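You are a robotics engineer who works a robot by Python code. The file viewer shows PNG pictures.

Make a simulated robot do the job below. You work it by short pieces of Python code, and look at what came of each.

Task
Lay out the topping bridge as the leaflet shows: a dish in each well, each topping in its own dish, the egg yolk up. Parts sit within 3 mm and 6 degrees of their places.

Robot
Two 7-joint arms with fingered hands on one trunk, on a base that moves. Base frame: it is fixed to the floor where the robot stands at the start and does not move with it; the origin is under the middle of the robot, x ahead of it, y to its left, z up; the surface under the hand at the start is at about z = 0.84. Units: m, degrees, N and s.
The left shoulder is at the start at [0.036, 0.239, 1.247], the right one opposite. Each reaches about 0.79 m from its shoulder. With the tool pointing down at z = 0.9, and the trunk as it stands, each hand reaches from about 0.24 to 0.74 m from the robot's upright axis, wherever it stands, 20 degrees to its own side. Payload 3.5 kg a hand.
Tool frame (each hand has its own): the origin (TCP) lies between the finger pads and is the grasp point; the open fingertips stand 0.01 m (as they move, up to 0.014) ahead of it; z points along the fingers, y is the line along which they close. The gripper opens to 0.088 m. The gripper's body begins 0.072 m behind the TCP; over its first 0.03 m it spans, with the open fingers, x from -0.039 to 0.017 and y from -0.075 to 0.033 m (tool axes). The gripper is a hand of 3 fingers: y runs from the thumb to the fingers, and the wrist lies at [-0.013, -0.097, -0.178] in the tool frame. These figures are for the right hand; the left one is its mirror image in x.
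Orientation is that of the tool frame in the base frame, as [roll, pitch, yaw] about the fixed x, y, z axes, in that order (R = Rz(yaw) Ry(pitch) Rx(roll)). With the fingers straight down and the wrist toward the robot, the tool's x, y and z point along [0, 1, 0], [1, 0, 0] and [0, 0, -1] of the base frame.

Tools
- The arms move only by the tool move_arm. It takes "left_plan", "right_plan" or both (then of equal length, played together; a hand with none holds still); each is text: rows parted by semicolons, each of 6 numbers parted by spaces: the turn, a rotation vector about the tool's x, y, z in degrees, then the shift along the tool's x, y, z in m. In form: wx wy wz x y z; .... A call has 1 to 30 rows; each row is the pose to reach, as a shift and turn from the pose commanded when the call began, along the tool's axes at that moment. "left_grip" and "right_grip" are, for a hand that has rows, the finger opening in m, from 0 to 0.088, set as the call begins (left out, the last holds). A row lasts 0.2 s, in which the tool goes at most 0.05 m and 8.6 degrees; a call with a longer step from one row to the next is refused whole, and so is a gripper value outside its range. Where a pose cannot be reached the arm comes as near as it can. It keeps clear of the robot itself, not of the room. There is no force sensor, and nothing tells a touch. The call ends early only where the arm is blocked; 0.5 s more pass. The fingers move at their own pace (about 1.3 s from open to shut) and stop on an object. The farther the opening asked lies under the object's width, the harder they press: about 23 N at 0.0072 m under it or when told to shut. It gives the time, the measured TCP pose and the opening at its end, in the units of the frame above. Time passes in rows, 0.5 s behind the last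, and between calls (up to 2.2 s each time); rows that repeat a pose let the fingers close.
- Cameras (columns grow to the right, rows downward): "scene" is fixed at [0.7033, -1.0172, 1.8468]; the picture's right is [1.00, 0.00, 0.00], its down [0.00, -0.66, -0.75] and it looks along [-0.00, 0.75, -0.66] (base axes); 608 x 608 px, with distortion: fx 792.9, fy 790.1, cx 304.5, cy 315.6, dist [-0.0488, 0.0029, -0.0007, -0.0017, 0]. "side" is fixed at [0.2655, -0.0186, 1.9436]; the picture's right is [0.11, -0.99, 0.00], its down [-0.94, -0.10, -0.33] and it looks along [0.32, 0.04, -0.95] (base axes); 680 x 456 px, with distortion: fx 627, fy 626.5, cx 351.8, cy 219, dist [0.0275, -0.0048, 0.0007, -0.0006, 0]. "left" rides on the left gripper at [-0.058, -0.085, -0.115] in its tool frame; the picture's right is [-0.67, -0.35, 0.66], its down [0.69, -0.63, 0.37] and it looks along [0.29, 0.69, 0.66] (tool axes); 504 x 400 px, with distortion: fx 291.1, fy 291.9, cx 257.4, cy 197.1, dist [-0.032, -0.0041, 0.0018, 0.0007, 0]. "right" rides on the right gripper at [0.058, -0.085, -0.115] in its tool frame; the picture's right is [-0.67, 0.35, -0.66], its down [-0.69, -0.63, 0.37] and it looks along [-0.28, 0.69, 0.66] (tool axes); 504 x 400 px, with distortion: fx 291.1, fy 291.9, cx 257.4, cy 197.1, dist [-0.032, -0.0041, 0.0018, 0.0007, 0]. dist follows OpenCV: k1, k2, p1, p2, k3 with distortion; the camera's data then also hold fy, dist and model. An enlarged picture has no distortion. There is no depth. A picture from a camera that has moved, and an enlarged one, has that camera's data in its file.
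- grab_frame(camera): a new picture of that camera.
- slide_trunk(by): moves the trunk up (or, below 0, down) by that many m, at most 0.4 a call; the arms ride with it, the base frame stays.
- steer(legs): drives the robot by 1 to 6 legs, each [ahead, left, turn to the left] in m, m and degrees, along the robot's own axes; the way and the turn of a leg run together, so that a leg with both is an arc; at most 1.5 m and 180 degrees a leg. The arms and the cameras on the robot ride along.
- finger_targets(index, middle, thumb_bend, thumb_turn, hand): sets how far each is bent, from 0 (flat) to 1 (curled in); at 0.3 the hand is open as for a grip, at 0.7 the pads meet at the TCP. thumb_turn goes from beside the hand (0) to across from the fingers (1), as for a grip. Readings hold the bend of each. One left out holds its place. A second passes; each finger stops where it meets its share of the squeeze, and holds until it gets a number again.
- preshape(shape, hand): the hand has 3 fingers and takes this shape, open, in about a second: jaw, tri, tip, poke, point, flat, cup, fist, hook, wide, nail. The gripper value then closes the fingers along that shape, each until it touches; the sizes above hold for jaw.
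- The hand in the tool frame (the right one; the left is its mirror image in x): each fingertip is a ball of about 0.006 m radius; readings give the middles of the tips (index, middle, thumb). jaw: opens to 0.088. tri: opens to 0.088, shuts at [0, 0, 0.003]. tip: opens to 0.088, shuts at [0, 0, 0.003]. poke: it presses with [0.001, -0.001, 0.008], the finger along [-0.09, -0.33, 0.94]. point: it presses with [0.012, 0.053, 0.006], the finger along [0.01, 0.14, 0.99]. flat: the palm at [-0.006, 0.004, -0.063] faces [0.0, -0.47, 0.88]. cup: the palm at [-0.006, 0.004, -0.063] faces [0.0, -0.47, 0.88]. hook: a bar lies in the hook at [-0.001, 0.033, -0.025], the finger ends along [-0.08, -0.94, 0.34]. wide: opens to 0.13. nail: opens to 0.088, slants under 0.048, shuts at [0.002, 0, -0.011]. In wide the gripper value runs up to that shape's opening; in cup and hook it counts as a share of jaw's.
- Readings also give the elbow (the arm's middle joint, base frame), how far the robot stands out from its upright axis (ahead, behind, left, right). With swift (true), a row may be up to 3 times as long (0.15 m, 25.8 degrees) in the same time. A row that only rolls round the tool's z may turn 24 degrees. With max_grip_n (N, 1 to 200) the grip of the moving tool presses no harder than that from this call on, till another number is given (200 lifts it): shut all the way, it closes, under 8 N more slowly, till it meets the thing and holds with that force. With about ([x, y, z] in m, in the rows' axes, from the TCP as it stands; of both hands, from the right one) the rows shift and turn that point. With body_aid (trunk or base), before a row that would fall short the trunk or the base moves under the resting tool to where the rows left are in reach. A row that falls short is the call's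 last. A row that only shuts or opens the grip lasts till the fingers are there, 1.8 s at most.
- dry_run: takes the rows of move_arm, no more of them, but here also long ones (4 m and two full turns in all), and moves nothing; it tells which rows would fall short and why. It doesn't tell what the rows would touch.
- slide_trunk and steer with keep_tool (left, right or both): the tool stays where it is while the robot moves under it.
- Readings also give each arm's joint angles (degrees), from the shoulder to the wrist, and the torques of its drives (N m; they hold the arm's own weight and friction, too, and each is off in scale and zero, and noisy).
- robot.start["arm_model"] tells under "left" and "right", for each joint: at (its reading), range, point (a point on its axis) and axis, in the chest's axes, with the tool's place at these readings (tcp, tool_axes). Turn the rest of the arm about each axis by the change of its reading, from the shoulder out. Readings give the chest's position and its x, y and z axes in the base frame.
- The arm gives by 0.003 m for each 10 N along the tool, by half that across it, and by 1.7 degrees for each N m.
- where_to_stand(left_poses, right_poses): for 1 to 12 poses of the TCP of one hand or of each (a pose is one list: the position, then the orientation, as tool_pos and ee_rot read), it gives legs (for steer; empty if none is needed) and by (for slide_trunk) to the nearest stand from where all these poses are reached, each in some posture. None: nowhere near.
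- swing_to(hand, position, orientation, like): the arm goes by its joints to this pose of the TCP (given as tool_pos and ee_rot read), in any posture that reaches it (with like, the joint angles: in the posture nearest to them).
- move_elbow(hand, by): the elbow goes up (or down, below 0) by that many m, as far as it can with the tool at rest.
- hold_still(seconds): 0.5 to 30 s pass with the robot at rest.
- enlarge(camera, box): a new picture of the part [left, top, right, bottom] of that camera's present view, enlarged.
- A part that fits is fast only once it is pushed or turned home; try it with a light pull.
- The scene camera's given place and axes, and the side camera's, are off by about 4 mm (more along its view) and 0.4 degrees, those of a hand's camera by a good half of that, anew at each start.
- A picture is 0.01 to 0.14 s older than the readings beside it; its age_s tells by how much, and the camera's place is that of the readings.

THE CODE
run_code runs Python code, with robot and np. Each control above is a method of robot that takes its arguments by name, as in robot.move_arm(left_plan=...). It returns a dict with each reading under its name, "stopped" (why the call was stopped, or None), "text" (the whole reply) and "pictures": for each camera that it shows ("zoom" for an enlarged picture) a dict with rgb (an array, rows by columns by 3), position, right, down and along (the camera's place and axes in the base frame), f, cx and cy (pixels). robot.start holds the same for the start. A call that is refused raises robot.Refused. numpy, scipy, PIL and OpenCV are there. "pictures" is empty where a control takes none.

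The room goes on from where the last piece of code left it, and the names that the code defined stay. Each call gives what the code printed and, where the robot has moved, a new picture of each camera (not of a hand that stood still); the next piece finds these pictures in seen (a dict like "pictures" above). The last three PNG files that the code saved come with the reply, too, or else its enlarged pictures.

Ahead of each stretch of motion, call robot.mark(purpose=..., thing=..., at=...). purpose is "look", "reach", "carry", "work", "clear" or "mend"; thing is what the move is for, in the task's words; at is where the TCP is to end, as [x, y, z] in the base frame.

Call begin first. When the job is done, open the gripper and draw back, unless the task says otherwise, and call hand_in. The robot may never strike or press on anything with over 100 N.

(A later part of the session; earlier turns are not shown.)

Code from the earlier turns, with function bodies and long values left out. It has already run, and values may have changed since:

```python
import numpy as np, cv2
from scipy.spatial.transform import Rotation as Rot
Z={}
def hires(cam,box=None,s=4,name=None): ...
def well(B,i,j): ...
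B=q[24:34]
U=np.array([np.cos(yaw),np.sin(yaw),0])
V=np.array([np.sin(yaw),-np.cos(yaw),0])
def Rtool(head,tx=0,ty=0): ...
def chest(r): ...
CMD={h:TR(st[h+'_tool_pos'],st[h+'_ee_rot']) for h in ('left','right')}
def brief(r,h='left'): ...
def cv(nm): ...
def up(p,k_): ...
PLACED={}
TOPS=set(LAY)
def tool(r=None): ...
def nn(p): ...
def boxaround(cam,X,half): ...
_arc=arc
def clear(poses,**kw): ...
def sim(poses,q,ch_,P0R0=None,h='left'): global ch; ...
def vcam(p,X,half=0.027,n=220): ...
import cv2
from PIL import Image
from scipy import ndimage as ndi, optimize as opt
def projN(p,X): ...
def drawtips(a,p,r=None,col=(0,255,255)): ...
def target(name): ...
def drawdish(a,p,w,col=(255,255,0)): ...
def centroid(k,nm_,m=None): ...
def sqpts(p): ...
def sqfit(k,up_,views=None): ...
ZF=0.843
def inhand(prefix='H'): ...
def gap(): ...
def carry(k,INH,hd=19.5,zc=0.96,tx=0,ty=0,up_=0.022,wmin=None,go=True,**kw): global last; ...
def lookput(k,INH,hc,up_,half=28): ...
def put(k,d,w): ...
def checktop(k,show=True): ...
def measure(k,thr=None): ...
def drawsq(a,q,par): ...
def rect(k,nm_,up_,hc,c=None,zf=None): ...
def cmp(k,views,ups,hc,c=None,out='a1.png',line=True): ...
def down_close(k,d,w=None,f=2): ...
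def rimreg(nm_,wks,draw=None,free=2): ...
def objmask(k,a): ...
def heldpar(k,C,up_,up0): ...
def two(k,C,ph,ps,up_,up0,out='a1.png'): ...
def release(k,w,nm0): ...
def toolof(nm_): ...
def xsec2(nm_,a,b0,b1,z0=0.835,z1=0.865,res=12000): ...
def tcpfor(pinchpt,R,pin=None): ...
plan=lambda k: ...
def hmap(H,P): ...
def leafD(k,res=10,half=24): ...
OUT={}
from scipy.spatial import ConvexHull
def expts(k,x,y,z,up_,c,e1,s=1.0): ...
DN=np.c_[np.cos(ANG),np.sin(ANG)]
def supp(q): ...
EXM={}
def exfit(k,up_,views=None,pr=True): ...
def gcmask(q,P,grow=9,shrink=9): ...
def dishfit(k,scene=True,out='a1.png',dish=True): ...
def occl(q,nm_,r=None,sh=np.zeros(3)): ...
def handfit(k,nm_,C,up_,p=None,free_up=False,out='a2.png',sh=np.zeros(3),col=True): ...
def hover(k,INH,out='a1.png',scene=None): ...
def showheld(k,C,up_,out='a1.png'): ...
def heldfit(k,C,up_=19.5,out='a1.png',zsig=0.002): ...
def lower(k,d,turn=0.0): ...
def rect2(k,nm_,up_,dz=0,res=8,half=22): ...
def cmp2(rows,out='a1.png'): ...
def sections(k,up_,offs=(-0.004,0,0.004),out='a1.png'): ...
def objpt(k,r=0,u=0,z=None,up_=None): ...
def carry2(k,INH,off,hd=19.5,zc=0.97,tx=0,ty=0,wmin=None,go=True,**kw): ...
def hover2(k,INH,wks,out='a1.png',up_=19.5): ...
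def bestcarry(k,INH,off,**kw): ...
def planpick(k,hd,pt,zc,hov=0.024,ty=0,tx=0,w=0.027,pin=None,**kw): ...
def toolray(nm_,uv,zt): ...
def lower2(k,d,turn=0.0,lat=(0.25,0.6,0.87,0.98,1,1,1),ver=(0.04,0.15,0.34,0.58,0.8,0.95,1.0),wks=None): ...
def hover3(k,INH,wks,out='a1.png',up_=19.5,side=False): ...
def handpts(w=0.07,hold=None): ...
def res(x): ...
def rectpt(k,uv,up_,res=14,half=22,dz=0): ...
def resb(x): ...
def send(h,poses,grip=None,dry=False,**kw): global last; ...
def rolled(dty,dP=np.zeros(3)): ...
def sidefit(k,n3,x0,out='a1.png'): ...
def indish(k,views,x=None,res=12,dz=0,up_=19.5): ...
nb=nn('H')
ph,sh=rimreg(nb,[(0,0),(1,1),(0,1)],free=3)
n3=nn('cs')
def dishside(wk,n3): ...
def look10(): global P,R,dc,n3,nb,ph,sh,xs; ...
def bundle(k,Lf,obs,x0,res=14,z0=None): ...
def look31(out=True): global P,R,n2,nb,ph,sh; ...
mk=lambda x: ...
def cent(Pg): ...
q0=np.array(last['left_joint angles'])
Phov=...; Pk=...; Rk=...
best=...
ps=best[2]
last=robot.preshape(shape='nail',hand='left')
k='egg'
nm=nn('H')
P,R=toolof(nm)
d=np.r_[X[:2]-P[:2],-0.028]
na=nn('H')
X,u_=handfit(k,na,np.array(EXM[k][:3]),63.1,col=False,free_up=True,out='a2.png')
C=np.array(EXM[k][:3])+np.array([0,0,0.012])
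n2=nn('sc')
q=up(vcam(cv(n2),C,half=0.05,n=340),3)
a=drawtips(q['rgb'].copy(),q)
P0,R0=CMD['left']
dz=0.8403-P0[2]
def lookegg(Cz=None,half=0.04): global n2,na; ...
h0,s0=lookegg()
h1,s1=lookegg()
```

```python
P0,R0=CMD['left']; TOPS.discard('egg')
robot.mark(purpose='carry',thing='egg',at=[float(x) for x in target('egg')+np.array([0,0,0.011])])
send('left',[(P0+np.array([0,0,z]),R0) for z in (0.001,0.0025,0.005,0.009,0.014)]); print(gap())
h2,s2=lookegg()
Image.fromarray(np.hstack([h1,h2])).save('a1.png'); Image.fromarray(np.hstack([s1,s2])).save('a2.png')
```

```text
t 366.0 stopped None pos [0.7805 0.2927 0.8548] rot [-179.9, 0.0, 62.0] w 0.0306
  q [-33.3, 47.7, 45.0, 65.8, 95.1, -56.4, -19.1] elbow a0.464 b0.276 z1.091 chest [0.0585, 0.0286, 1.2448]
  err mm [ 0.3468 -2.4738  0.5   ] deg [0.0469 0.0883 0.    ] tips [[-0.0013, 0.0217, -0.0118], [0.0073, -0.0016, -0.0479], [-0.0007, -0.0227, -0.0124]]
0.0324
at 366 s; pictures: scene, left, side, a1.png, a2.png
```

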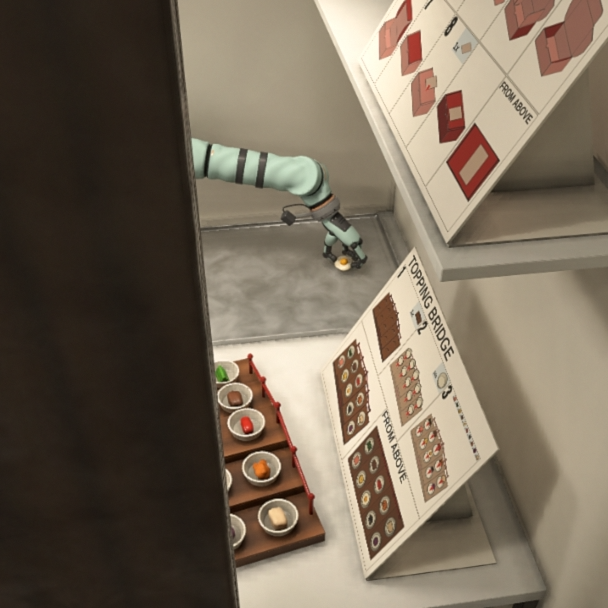

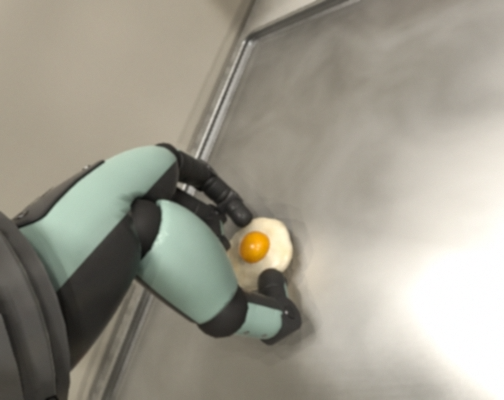

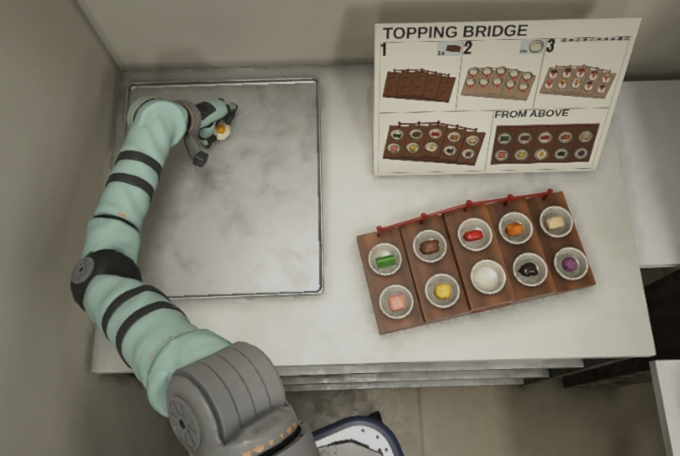

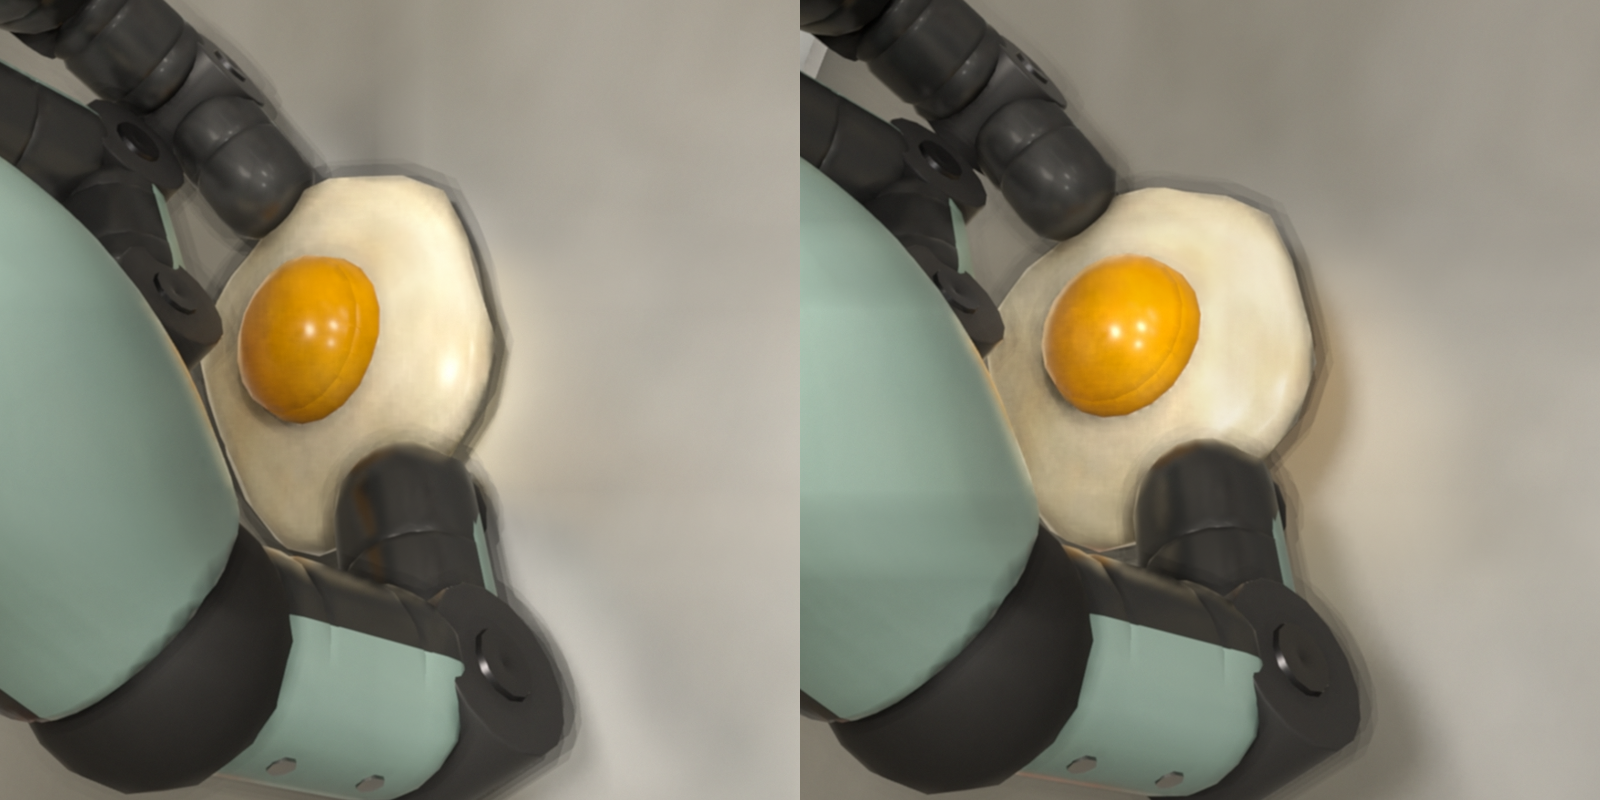

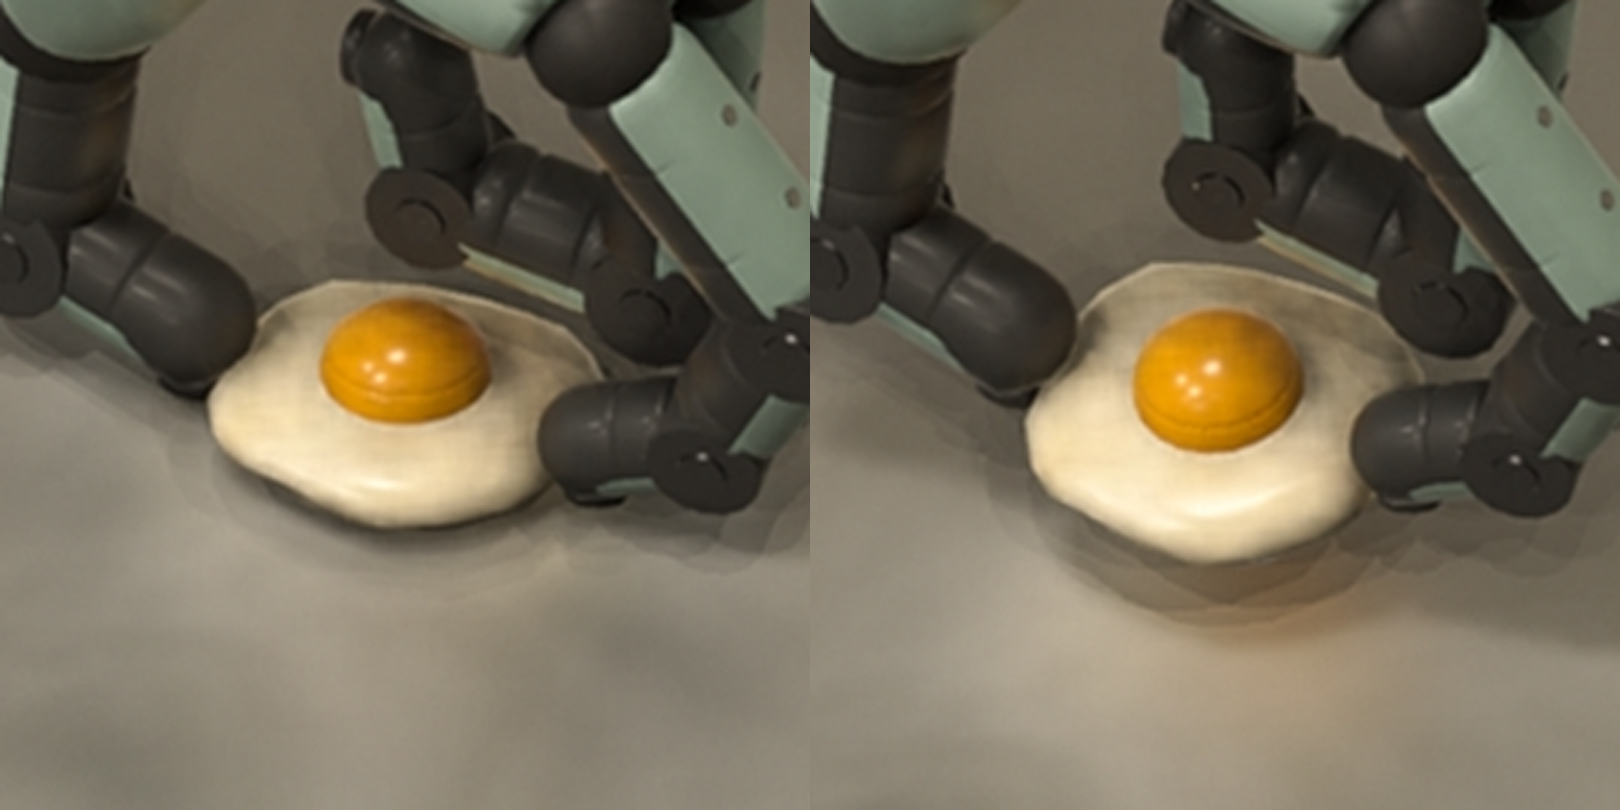

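```python
last=robot.hold_still(seconds=2.0); print(gap())
h3,s3=lookegg()
Image.fromarray(np.hstack([h2,h3])).save('a1.png')
d=np.abs(h2.astype(int)-h3.astype(int)).mean(2); Image.fromarray(np.clip(d*4,0,255).astype(np.uint8)).save('a2.png')
```

```text
0.0324
at 368 s; pictures: scene, side, a1.png, a2.png
```

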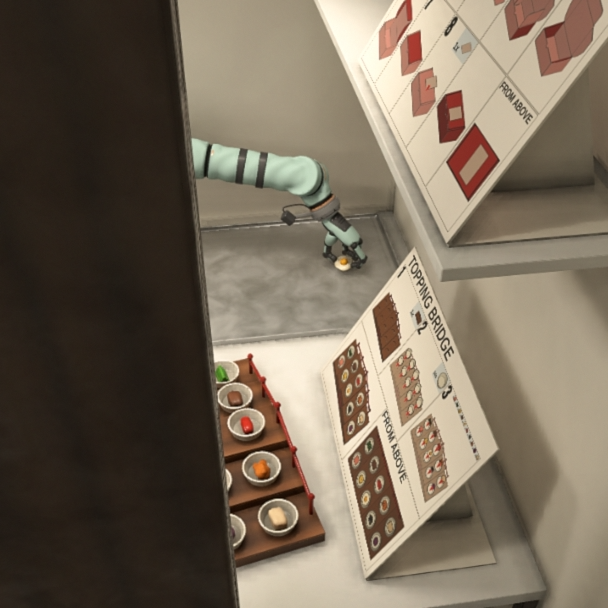

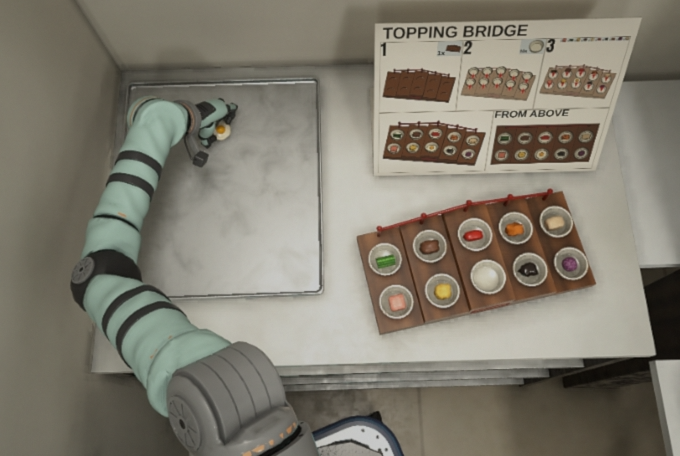

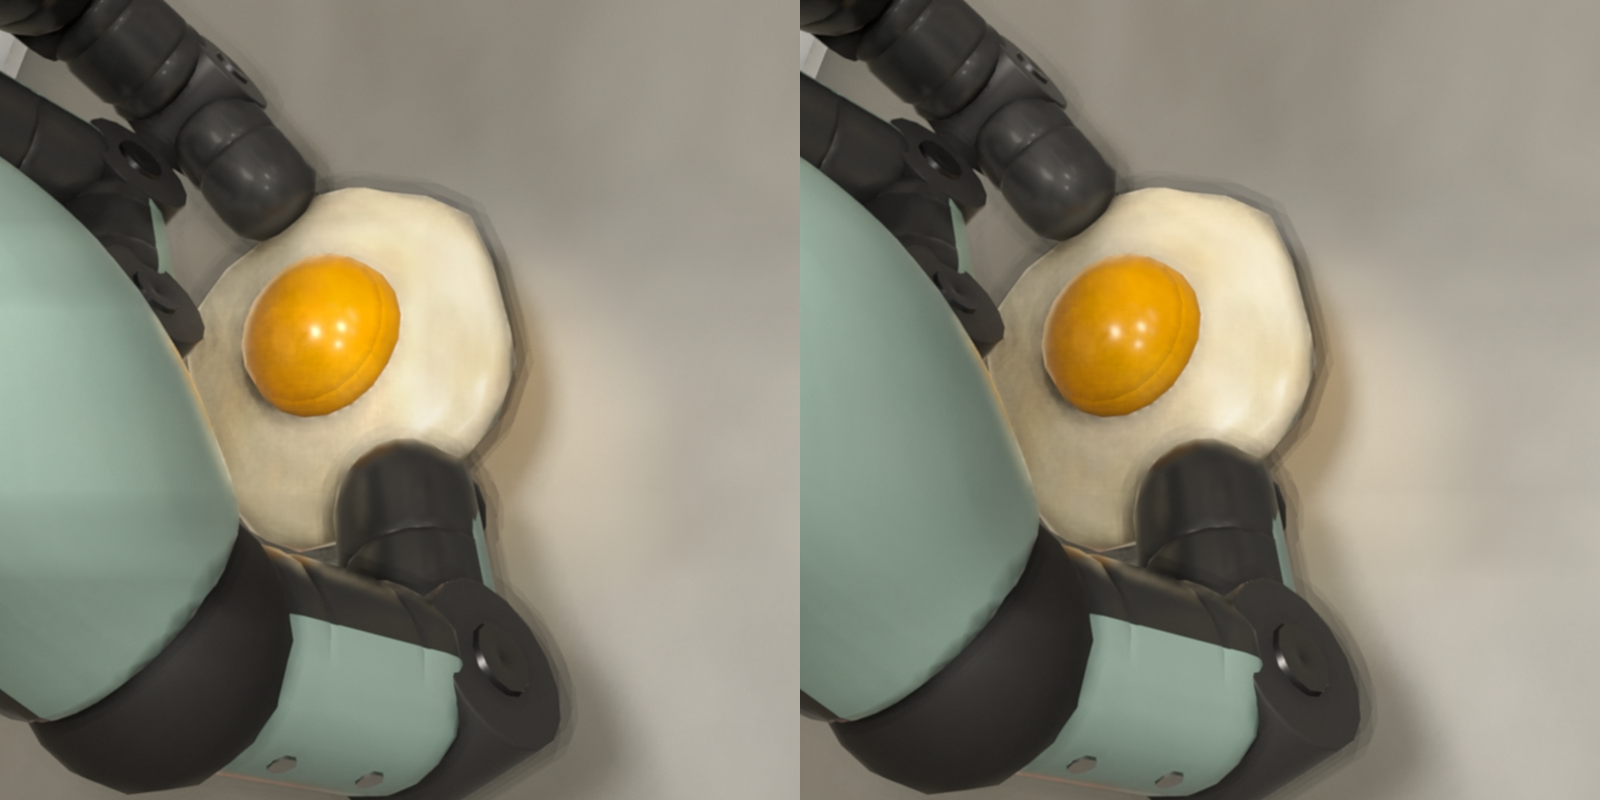

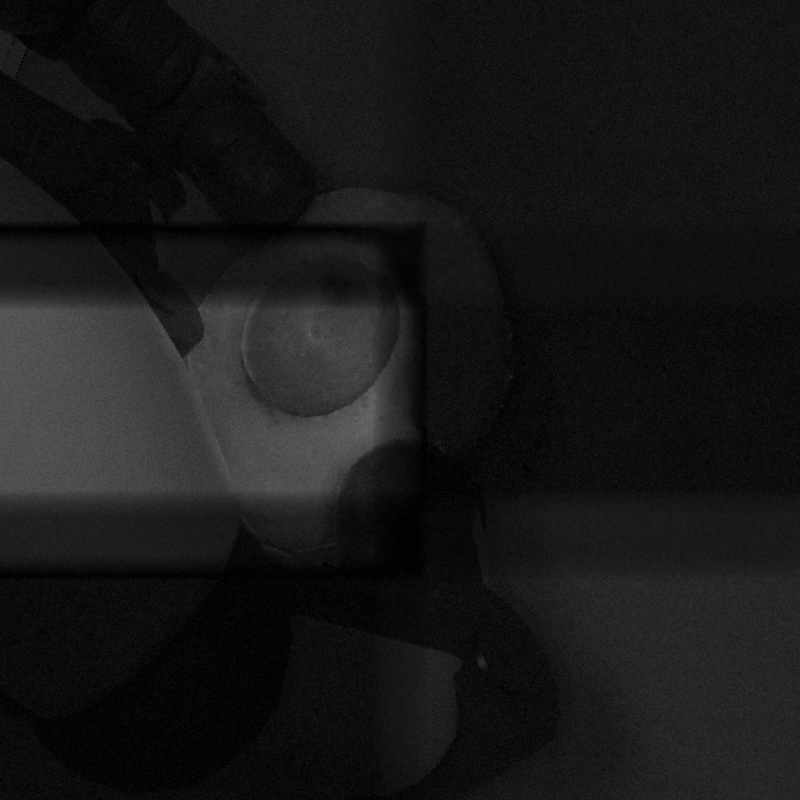

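```python
def yolkmask(q):
    hsv=cv2.cvtColor(q['rgb'],cv2.COLOR_RGB2HSV); m=((hsv[...,1]>130)&(hsv[...,2]>70)&(hsv[...,0]>8)&(hsv[...,0]<30)).astype(np.uint8)
    m=cv2.morphologyEx(m,cv2.MORPH_CLOSE,np.ones((5,5),np.uint8)); n,l,st,_=cv2.connectedComponentsWithStats(m); m=(l==1+st[1:,4].argmax()).astype(np.uint8); return ndi.binary_fill_holes(m).astype(np.uint8)
Oe=OUT['egg'][ConvexHull(OUT['egg']).vertices]
def eggmodel(g):
    s,ze,c,ry,zb,zc_,zt,yx,yy=g; t=np.radians(np.arange(0,360,10)); W=[]
    for a in np.radians([-70,-45,-20,0,20,45,70]):
        rr=np.linalg.norm(Oe,axis=1,keepdims=True)*s; W.append(np.c_[Oe*s*(1-0.005*(1-np.cos(a))/rr),np.full(len(Oe),ze+c*np.sin(a))])
    Y=[np.c_[yx+ry*np.cos(t),yy+ry*np.sin(t),np.full(len(t),zb)]]+[np.c_[yx+ry*np.cos(a)*np.cos(t),yy+ry*np.cos(a)*np.sin(t),np.full(len(t),zc_+(zt-zc_)*np.sin(a))] for a in np.radians([0,15,30,45,60,75,90])]
    return np.vstack(W),np.vstack(Y)
def eggR(up_,tr=0,tu=0): return Rot.from_euler('z',up_-90,degrees=True).as_matrix()@Rot.from_rotvec(np.radians([tr,tu,0])).as_matrix()
C=np.array(EXM['egg'][:3]); views=['cs263','sc264','H265']; qs=[vcam(cv(n),C,half=0.03,n=300) for n in views]; SS=[]
for q in qs:
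    q['mask']=gcmask(q,expts('egg',*EXM['egg'])); a=supp(q); q['mask']=yolkmask(q); SS.append((a,supp(q)))
def resg(x):
    W,Y=eggmodel(x[5:]); R_=eggR(x[2]); o=[]
    for i,(q,(sw,sy)) in enumerate(zip(qs,SS)):
        T=np.r_[x[:2]+(x[3:5] if i==2 else 0),ZF]; o+=[(projN(q,np.vstack([W,Y])@R_.T+T)@DN.T).max(0)-sw,(projN(q,Y@R_.T+T)@DN.T).max(0)-sy]
    return np.r_[np.concatenate(o),(x[6]-x[7])*2000]
r=opt.least_squares(resg,np.r_[C[:2],63,0,0,0.98,0.0037,0.0037,0.0083,0.0073,0.01,0.0145,0,0],loss='soft_l1',x_scale=np.r_[1e-3,1e-3,3,1e-3,1e-3,.05,[1e-3]*8]); print(np.round(r.x,4),np.std(r.fun)); EG=r.x[5:]; EGW,EGY=eggmodel(EG)
```

```text
[ 0.7806  0.295  63.1892 -0.0006  0.0003  0.9921  0.0047  0.0023  0.0085  0.0082  0.0086  0.0148  0.0002  0.0002] 1.2641193301222013
at 368 s; pictures: none, as the robot has not moved
```

```python
def whitemask(q,pts,grow=6,shrink=8):
    return gcmask(q,pts)
def eggfit(ps,T0_,up0,tr0=0,tu0=0,fix=None,out='a1.png',occ=None,wwhite=1.0):
    qs=[vcam(p,T0_+np.array([0,0,0.004]),half=0.03,n=300) for p in ps]; x=np.r_[T0_,up0,tr0,tu0]
    mk=lambda x,Q:Q@eggR(*x[3:6]).T+x[:3]
    for it in range(3):
        D_=[]
        for q in qs:
            hsv=cv2.cvtColor(q['rgb'],cv2.COLOR_RGB2HSV); ym=yolkmask(q); q['mask']=ym; sy=supp(q); q['ym']=ym
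            dark=ndi.binary_dilation(ndi.binary_opening((hsv[...,2]<85)|((hsv[...,0]>45)&(hsv[...,0]<100)&(hsv[...,1]>25)),iterations=3),iterations=4)
            q['mask']=gcmask(q,mk(x,EGW))*(1-dark).astype(np.uint8); sw=supp(q); q['wm']=q['mask']; uv=projN(q,mk(x,np.vstack([EGW,EGY]))); ext=uv[np.argmax(uv@DN.T,0)]
            Wt=1.0-ndi.map_coordinates(ndi.binary_dilation(dark,iterations=5).astype(float),[ext[:,1],ext[:,0]],order=0)
            uv=projN(q,mk(x,EGY)); ext=uv[np.argmax(uv@DN.T,0)]; Wy=1.0-ndi.map_coordinates(dark.astype(float),[ext[:,1],ext[:,0]],order=0); D_.append((sw,Wt*wwhite,sy,Wy))
        def res(x):
            o=[]
            for q,(sw,Wt,sy,Wy) in zip(qs,D_): o+=[((projN(q,mk(x,np.vstack([EGW,EGY])))@DN.T).max(0)-sw)*Wt,((projN(q,mk(x,EGY))@DN.T).max(0)-sy)*Wy]
            if fix=='flat': o+=[[(x[2]-T0_[2])*1e5,x[4]*30,x[5]*30]]
            else: o+=[[(x[2]-T0_[2])*(3e3 if len(qs)==1 else 100)]]
            return np.concatenate(o)
        r=opt.least_squares(res,x,loss='soft_l1',x_scale=[1e-3,1e-3,1e-3,3,3,3]); x=r.x
    o=[]
    for q in qs:
        a=cv2.resize(q['rgb'],None,fx=2,fy=2,interpolation=cv2.INTER_CUBIC); cs,_=cv2.findContours(cv2.resize(q['wm'],None,fx=2,fy=2),cv2.RETR_EXTERNAL,cv2.CHAIN_APPROX_NONE); cv2.drawContours(a,cs,-1,(255,0,255),1)
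        for Q in (EGW,EGY): cv2.polylines(a,[cv2.convexHull(np.round((projN(q,mk(x,Q))*2+0.5)*8).astype(np.int32))],True,(0,160,255),1,cv2.LINE_AA,3)
        o.append(a)
    Image.fromarray(np.hstack(o)).save(out); print('egg base',np.round(x[:3],4),'up',round(x[3],1),'tilt',np.round(x[4:],1),'rms',round(float(np.std(r.fun)),2)); return x
Pt,Rt=toolof(na); print(Pt,CMD['left'][0])
xe=eggfit([cv(na),cv(n2)],np.r_[0.7800,0.2950,0.856],63,15,0)
print('in tool',Rt.T@(xe[:3]+eggR(*xe[3:6])@np.array([0,0,0.004])-Pt)*1000,'normal in tool',Rt.T@eggR(*xe[3:6])[:,2])
```

```text
[0.7803 0.2947 0.855 ] [0.7802 0.2952 0.8543]
egg base [0.7815 0.2969 0.8553] up 58.7 tilt [13.6  1.5] rms 0.93
in tool [ 1.5143  0.0219 -4.1244] normal in tool [-0.2359  0.0094 -0.9717]
at 368 s; pictures: a1.png
```

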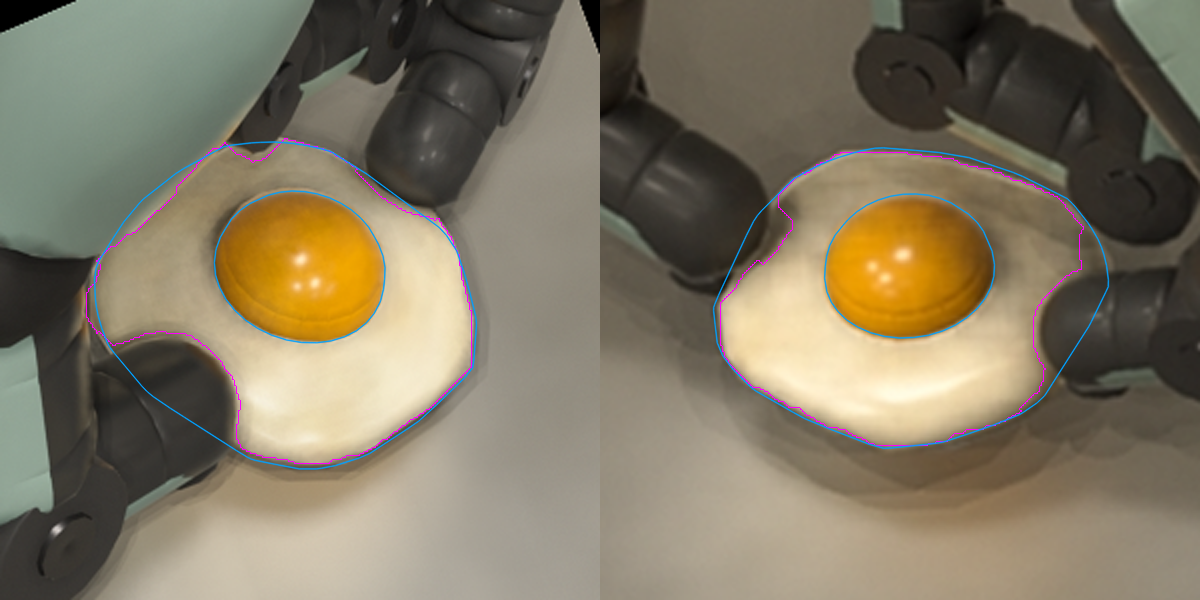

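```python
k='egg'; P0,R0=CMD['left']; q0=np.array(last['left_joint angles'])
INH=np.array([0.0021,0.0,-0.0002]); Rp=Rtool(-70,0,-13.6); Ph=target(k)-Rp@INH+np.array([0,0,0.028])
best=None
for bg in (None,-0.03,-0.05,-0.07):
    ps=_arc(P0,R0,Ph,Rp,0.965,a=0.06,b=0.08,rmin=0.3,bulge=bg,v=0.036); cl=clear(ps[1:],w=0.06,q=q0)
    m=min([d for n_,d,_ in cl if n_ in('leaflet','wallL','post','rail')]+[0.03]); print(bg,len(ps),cl); print(sim(ps,q0,chest(last),(P0,R0))[1])
    if best is None or m>best[0]+0.002: best=(m,bg,ps)
print(best[:2]); ps=best[2]; assert best[0]>0.015
robot.mark(purpose='carry',thing='egg',at=[float(x) for x in target(k)-Rp@INH+np.array([0,0,0.014])])
send('left',ps); print(gap())
na=nn('H'); hires('left',[190,180,350,340],5,na); Image.fromarray(np.hstack([h3,Z[na]['rgb']])).save('a1.png')
```

```text
None 21 [('W20', 0.0049, 19.0), ('bridge', 0.0203, 19.0), ('table', 0.0211, 0.0), ('wallL', 0.0229, 4.3), ('W10', 0.0233, 19.0), ('W30', 0.0234, 19.0), ('W21', 0.0277, 16.0)]
q 7 54 -11 113 73 -70 43 | E a0.55 b0.10 z1.07 | zmin 1.069 bmax 0.305 err 0.0000 margin 22(j4) rows 21
-0.03 21 [('W20', 0.0049, 19.0), ('post', 0.0163, 14.0), ('bridge', 0.0203, 19.0), ('table', 0.0219, 0.0), ('W10', 0.0233, 19.0), ('W30', 0.0234, 19.0), ('rail', 0.0242, 13.7), ('W21', 0.0267, 16.3)]
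q 8 55 -11 113 73 -70 43 | E a0.55 b0.10 z1.07 | zmin 1.070 bmax 0.289 err 0.0000 margin 28(j1) rows 21
-0.05 21 [('W20', 0.0049, 19.0), ('bridge', 0.0203, 19.0), ('table', 0.0215, 0.0), ('W10', 0.0233, 19.0), ('W30', 0.0234, 19.0), ('W21', 0.0269, 16.3), ('post', 0.0271, 14.0), ('rail', 0.0285, 13.7)]
q 8 55 -11 113 73 -70 43 | E a0.55 b0.10 z1.07 | zmin 1.070 bmax 0.294 err 0.0000 margin 26(j1) rows 21
-0.07 21 [('W20', 0.0049, 19.0), ('bridge', 0.0203, 19.0), ('table', 0.0213, 0.0), ('W10', 0.0233, 19.0), ('W30', 0.0234, 19.0), ('W21', 0.027, 16.0), ('wallL', 0.0289, 3.3)]
q 8 55 -11 113 73 -70 43 | E a0.55 b0.10 z1.07 | zmin 1.070 bmax 0.299 err 0.0000 margin 24(j1) rows 21
(0.0271, -0.05)
t 373.3 stopped None pos [ 0.5333 -0.216   0.9289] rot [179.9, 13.6, 20.3] w 0.0301
  q [7.3, 55.2, -10.7, 114.5, 73.5, -70.6, 44.3] elbow a0.547 b0.102 z1.072 chest [0.0578, 0.0274, 1.2442]
  err mm [-1.9579 -0.1958  1.6466] deg [-0.0912 -0.0335  0.3235] tips [[-0.0011, 0.0205, -0.0108], [0.0073, -0.0016, -0.0479], [-0.0007, -0.0227, -0.0124]]
0.0312
at 373 s; pictures: scene, left, side, a1.png
```

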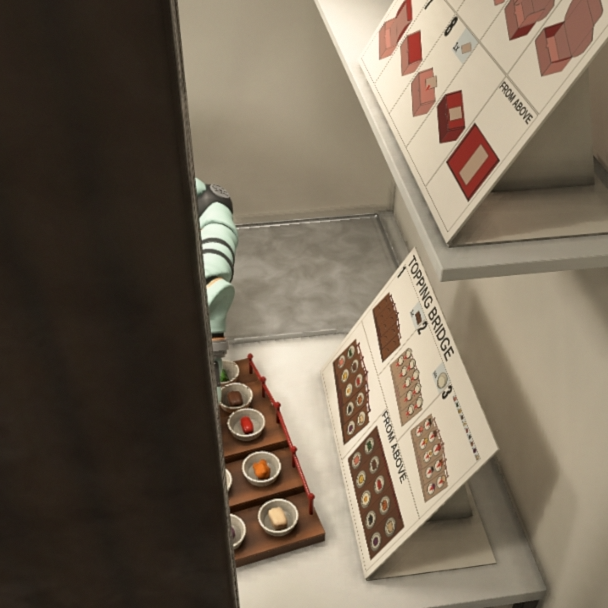

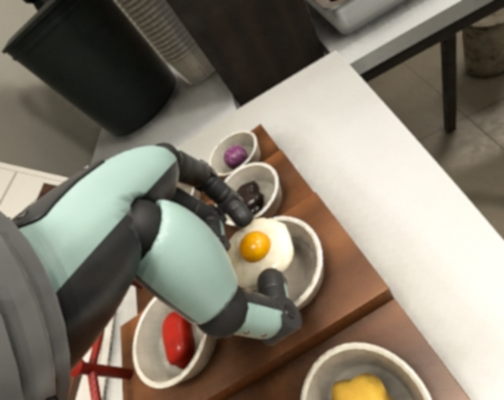

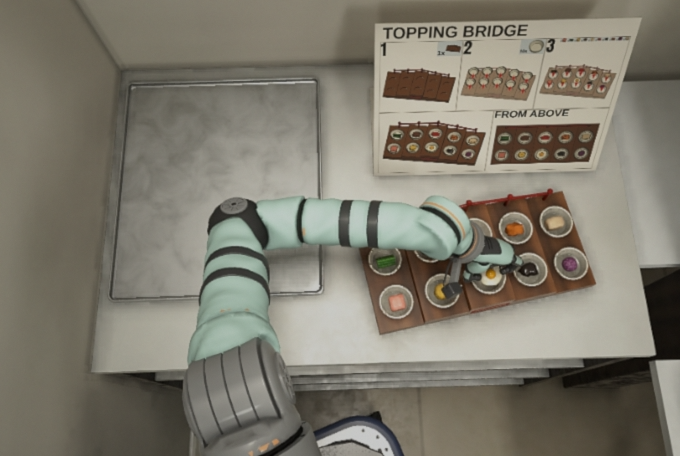

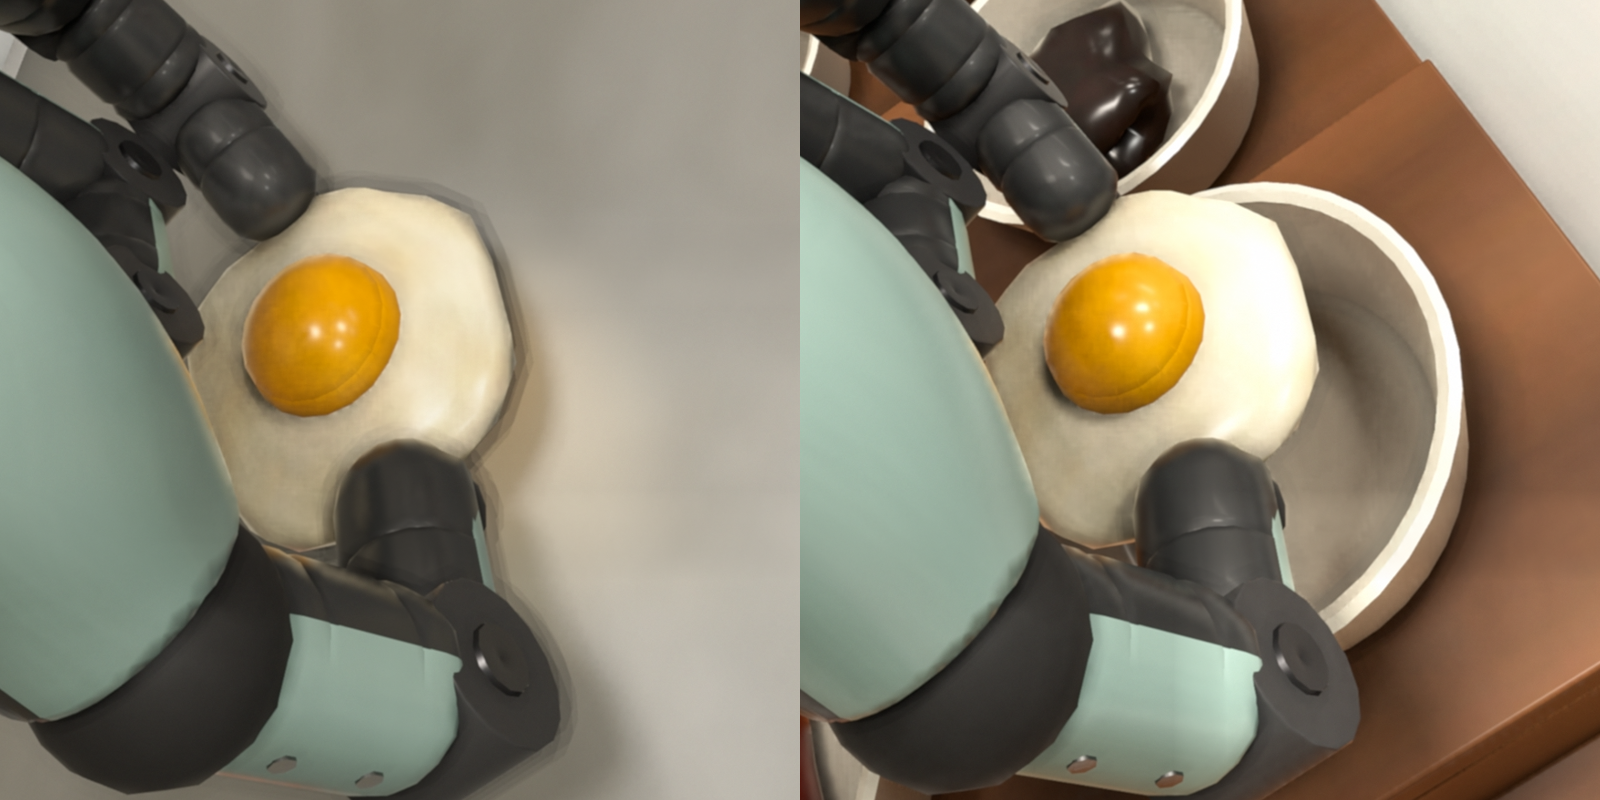

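```python
def look20():
    global nb,ph,sh,P,R,n3
    nb=nn('H'); hires('left',[120,120,440,400],4,nb); ph,sh=rimreg(nb,[(2,0),(2,1),(1,0),(3,0)],free=3); P,R=toolof(nb)
    n3=nn('cs'); hires('side',boxaround('side',np.array(PLACED[(2,0)]),26),6,n3)
    print('TCP',P+sh,'TCP-rim',round(((P+sh)[2]-PLACED[(2,0)][2])*1000,1))
look20()
xe=eggfit([ph,cv(n3)],P+sh+R@INH,19.5,0,0); e=xe[:3]-target(k); print('base-target U,V,z',np.round([e@U*1000,e@V*1000,e[2]*1000],1),'in tool',R.T@(xe[:3]-P-sh)*1000)
print('dish-well',(np.array(PLACED[(2,0)])-np.array(well(B,2,0)))*1000)
q=up(vcam(cv(n3),np.array(PLACED[(2,0)]),half=0.04,n=300),3); Image.fromarray(drawdish(q['rgb'].copy(),q,(2,0))).save('a2.png')
```

```text
rimreg H277 183 shift mm [ 0.31 -0.16 -0.71] mad 0.0
TCP [ 0.5348 -0.2153  0.9281] TCP-rim 12.7
egg base [ 0.5199 -0.2175  0.9397] up -24.5 tilt [50.7 17.1] rms 32.86
base-target U,V,z [-17.1  -3.5  40.7] in tool [-17.0725  -2.9946  -7.7843]
dish-well [ 1.1596  0.7435 19.4   ]
at 373 s; pictures: a1.png, a2.png
```

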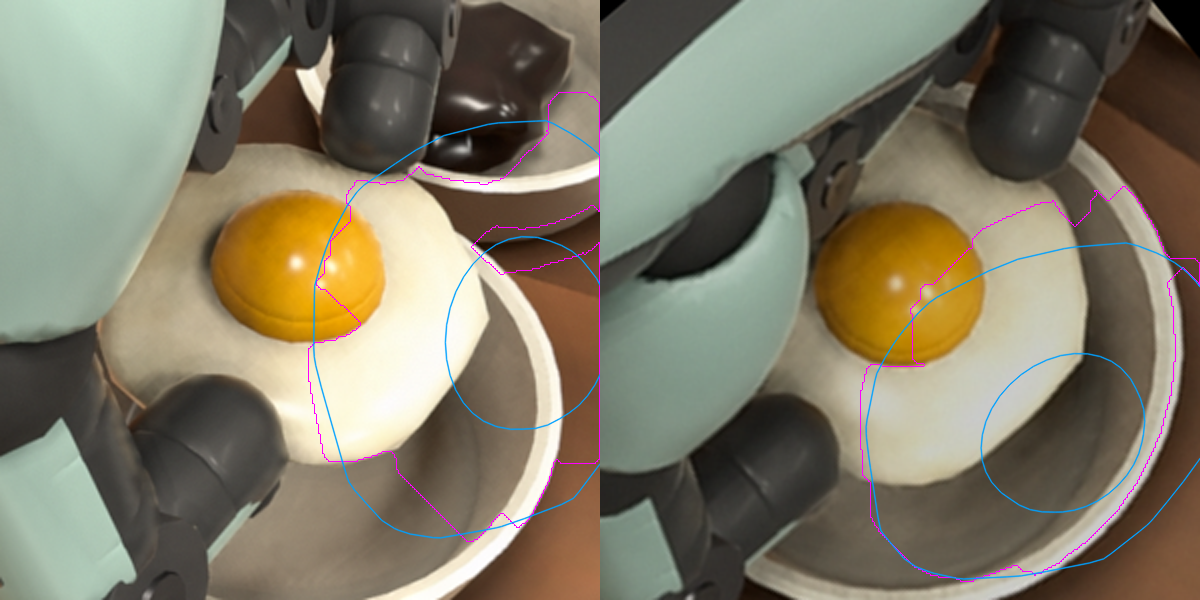

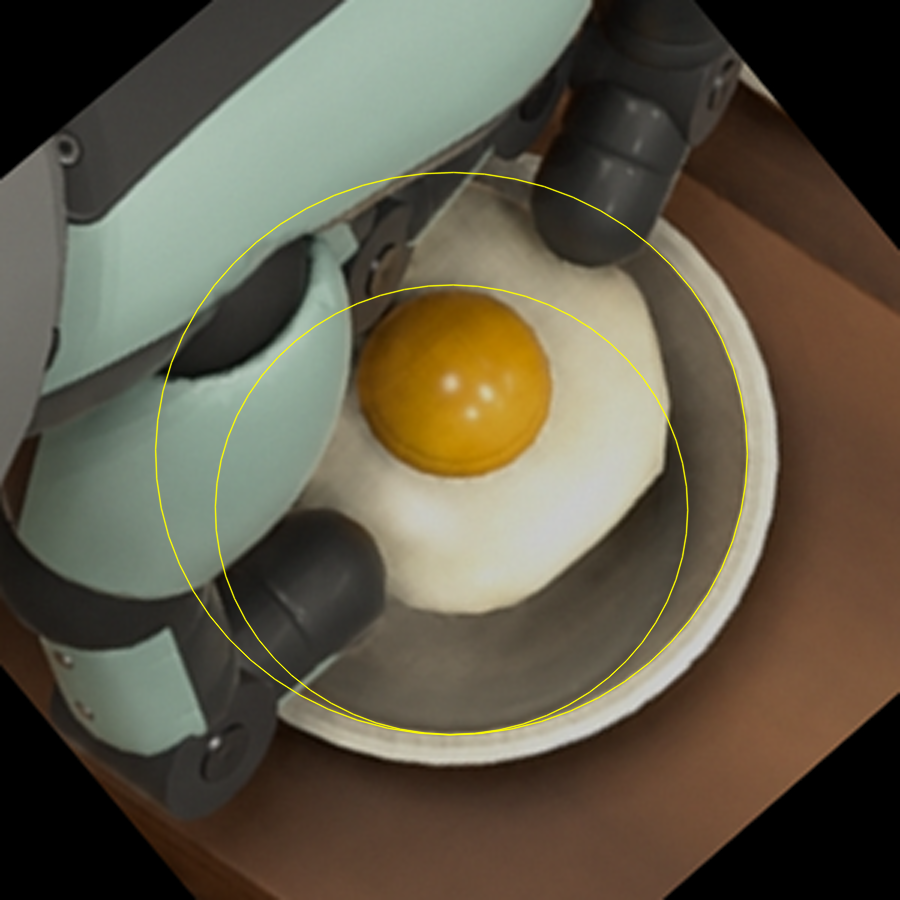

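```python
def yolkmask(q,uv=None):
    hsv=cv2.cvtColor(q['rgb'],cv2.COLOR_RGB2HSV); m=((hsv[...,1]>140)&(hsv[...,2]>80)&(hsv[...,0]>14)&(hsv[...,0]<30)).astype(np.uint8)
    m=cv2.morphologyEx(m,cv2.MORPH_CLOSE,np.ones((5,5),np.uint8)); n,l,st,ce=cv2.connectedComponentsWithStats(m); uv=np.array([q['cx'],q['cy']]) if uv is None else uv
    sc=[(st[i,4]>1500)*(1000-np.linalg.norm(ce[i]-uv)) for i in range(1,n)]; return ndi.binary_fill_holes(l==1+int(np.argmax(sc))).astype(np.uint8)
def eggfit(ps,T0_,up0,tr0=0,tu0=0,flat=False,out='a1.png',wins=(12,6,4),zs=500):
    qs=[vcam(p,T0_+np.array([0,0,0.004]),half=0.03,n=300) for p in ps]; x=np.r_[T0_,up0,tr0,tu0]; mk=lambda x,Q:Q@eggR(*x[3:6]).T+x[:3]; AL=np.vstack([EGW,EGY])
    for q in qs:
        hsv=cv2.cvtColor(q['rgb'],cv2.COLOR_RGB2HSV); q['mask']=yolkmask(q); q['sy']=supp(q); q['ym']=q['mask']
        q['occ']=ndi.binary_dilation(ndi.binary_opening(((hsv[...,2]<95)&(hsv[...,1]<35))|((hsv[...,0]>45)&(hsv[...,0]<100)&(hsv[...,1]>20)),iterations=3),iterations=3); q['g']=cv2.GaussianBlur(q['rgb'].astype(np.float32),(0,0),1.0)
    def hullpts(q,x):
        uv=projN(q,mk(x,AL)); H=uv[ConvexHull(uv).vertices]; H=np.vstack([H,H[:1]]); s=np.r_[0,np.cumsum(np.linalg.norm(np.diff(H,axis=0),axis=1))]; t=np.linspace(0,s[-1],90,endpoint=False)
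        f=lambda t:np.c_[np.interp(t%s[-1],s,H[:,0]),np.interp(t%s[-1],s,H[:,1])]; Pp=f(t); T=f(t+3)-f(t-3); N=np.c_[T[:,1],-T[:,0]]; N/=np.linalg.norm(N,axis=1,keepdims=True); N*=np.sign(((Pp-Pp.mean(0))*N).sum(1))[:,None]; return Pp,N
    for win in wins:
        for q in qs:
            Pp,N=hullpts(q,x); E=[];NN=[]; t=np.arange(-win,win+0.1,0.5)
            for p_,n_ in zip(Pp,N):
                L=p_+np.outer(t,n_)
                if ndi.map_coordinates(q['occ'].astype(float),[L[:,1],L[:,0]],order=0,cval=1).any(): continue
                v=np.stack([ndi.map_coordinates(q['g'][...,c],[L[:,1],L[:,0]],order=1) for c in range(3)],1); g=np.linalg.norm(np.gradient(v,axis=0),axis=1); i=g.argmax()
                if g[i]>4 and 0<i<len(t)-1: E.append(L[i]); NN.append(n_)
            q['E']=np.array(E).reshape(-1,2); q['N']=np.array(NN).reshape(-1,2)
            uv=projN(q,mk(x,EGY)); ext=uv[np.argmax(uv@DN.T,0)]; q['Wy']=1.0-ndi.map_coordinates(q['occ'].astype(float),[ext[:,1],ext[:,0]],order=0)
        def res(x):
            o=[]
            for q in qs: o+=[(projN(q,mk(x,AL))@q['N'].T).max(0)-(q['E']*q['N']).sum(1),((projN(q,mk(x,EGY))@DN.T).max(0)-q['sy'])*q['Wy']*0.7]
            o+=[[(x[2]-T0_[2])*1e5,x[4]*30,x[5]*30]] if flat else [[(x[2]-T0_[2])*zs]]
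            return np.concatenate(o)
        r=opt.least_squares(res,x,loss='cauchy',f_scale=1.5,x_scale=[1e-3,1e-3,1e-3,3,3,3]); x=r.x
    o=[]
    for q in qs:
        a=cv2.resize(q['rgb'],None,fx=2,fy=2,interpolation=cv2.INTER_CUBIC)
        for Q in (EGW,EGY): cv2.polylines(a,[cv2.convexHull(np.round((projN(q,mk(x,Q))*2+0.5)*8).astype(np.int32))],True,(0,160,255),1,cv2.LINE_AA,3)
        for e_ in q['E']: cv2.circle(a,(int(e_[0]*2+1),int(e_[1]*2+1)),2,(255,0,255),-1)
        o.append(a)
    Image.fromarray(np.hstack(o)).save(out); print('egg base',np.round(x[:3],4),'up',round(x[3],1),'tilt',np.round(x[4:],1),'mad',round(float(np.median(np.abs(r.fun))),2),[len(q['E']) for q in qs]); return x
xe=eggfit([ph,cv(n3)],P+sh+R@INH,19.5,0,0,zs=3000); e=xe[:3]-target(k); print('base-target U,V,z',np.round([e@U*1000,e@V*1000,e[2]*1000],1),'in tool',R.T@(xe[:3]-P-sh)*1000)
x_=eggfit([cv('cs263'),cv('sc264')],np.r_[0.7806,0.295,ZF],63,0,0,out='a2.png')
```

```text
egg base [ 0.5375 -0.2142  0.9279] up 17.9 tilt [3.8 0.8] mad 0.54 [57, 40]
base-target U,V,z [ 0.6 -0.7 29. ] in tool [ 2.8488 -0.0857 -0.4686]
egg base [0.7804 0.295  0.8429] up 63.7 tilt [-1.7  2. ] mad 0.8 [76, 87]
at 373 s; pictures: a1.png, a2.png
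```

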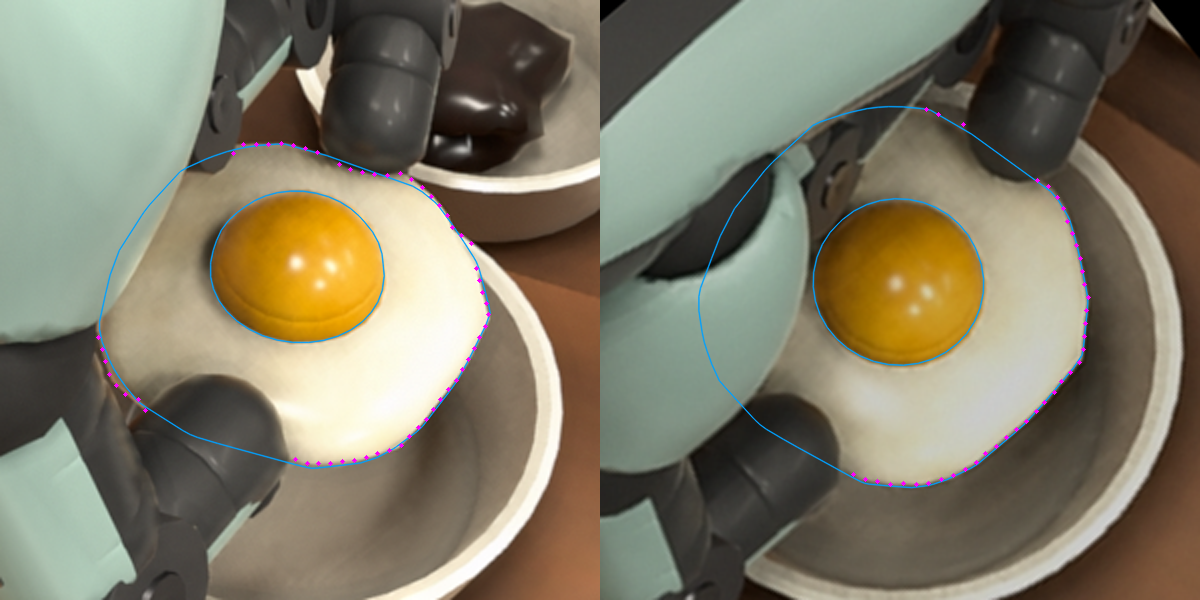

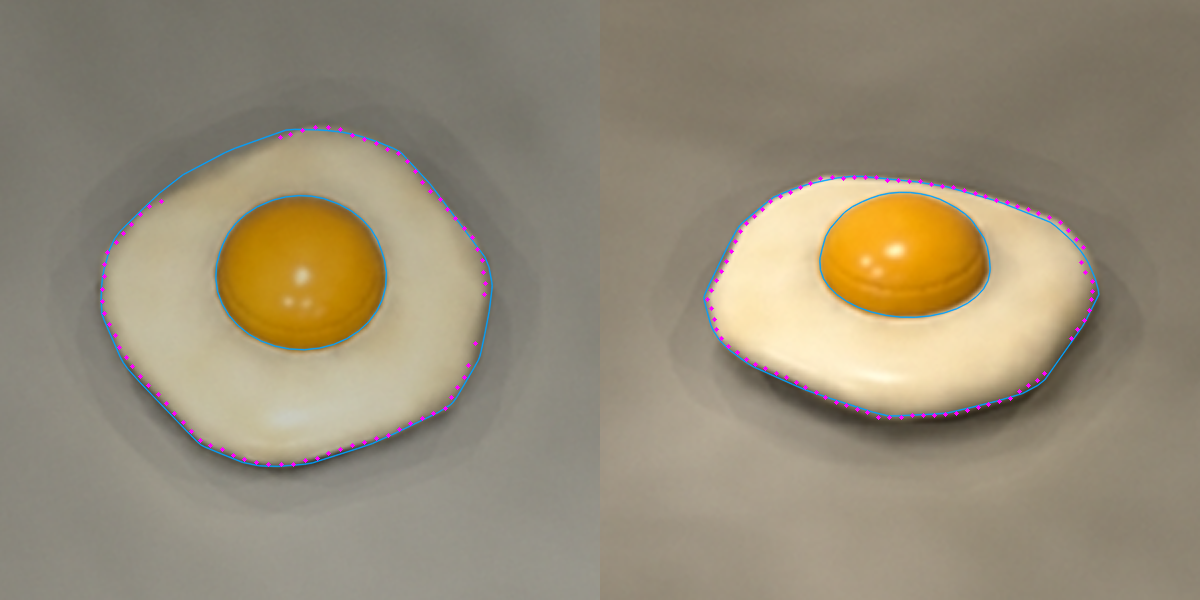

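```python
INH=R.T@(xe[:3]-P-sh); P0,R0=CMD['left']; Cc=P0+R0@INH; R1=Rtool(-70+1.4,0,-17.8); rvv=Rot.from_matrix(R0.T@R1).as_rotvec()
d=-e.copy(); d[2]=-0.0150; d[:2]*=0.9; ps=[]
for s in (0.25,0.6,0.88,1.0):
    u=min(1,s*1.6); R_=R0@Rot.from_rotvec(rvv*u).as_matrix(); ps.append((Cc+np.r_[d[:2]*u,d[2]*s]-R_@INH,R_))
print(ps[-1][0]-P0)
send('left',ps); print(gap()); look20()
xe=eggfit([ph,cv(n3)],P+sh+R@INH,19.5,0,0,zs=3000); e=xe[:3]-target(k); print('base-target U,V,z',np.round([e@U*1000,e@V*1000,e[2]*1000],1))
a=drawdish(Z[nb]['rgb'].copy(),ph,(2,0)); Image.fromarray(a[250:950,250:950]).save('a2.png')
```

```text
[-0.0002 -0.0009 -0.0148]
t 374.6 stopped None pos [ 0.5339 -0.2158  0.9127] rot [179.9, 17.9, 21.1] w 0.0301
  q [5.7, 53.5, -10.2, 111.4, 75.4, -66.4, 40.5] elbow a0.540 b0.107 z1.061 chest [0.0578, 0.0273, 1.2442]
  err mm [-1.1323  0.873   0.2363] deg [-0.125   0.0587 -0.2693] tips [[-0.0011, 0.0205, -0.0108], [0.0073, -0.0016, -0.0479], [-0.0007, -0.0227, -0.0124]]
0.0312
rimreg H279 151 shift mm [ 0.85  0.4  -0.3 ] mad 0.0
TCP [ 0.5346 -0.2155  0.9144] TCP-rim -1.0
egg base [ 0.5372 -0.2141  0.9143] up 18.6 tilt [0.3 1.3] mad 0.55 [56, 46]
base-target U,V,z [ 0.3 -1.  15.3]
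at 375 s; pictures: scene, left, side, a1.png, a2.png
```

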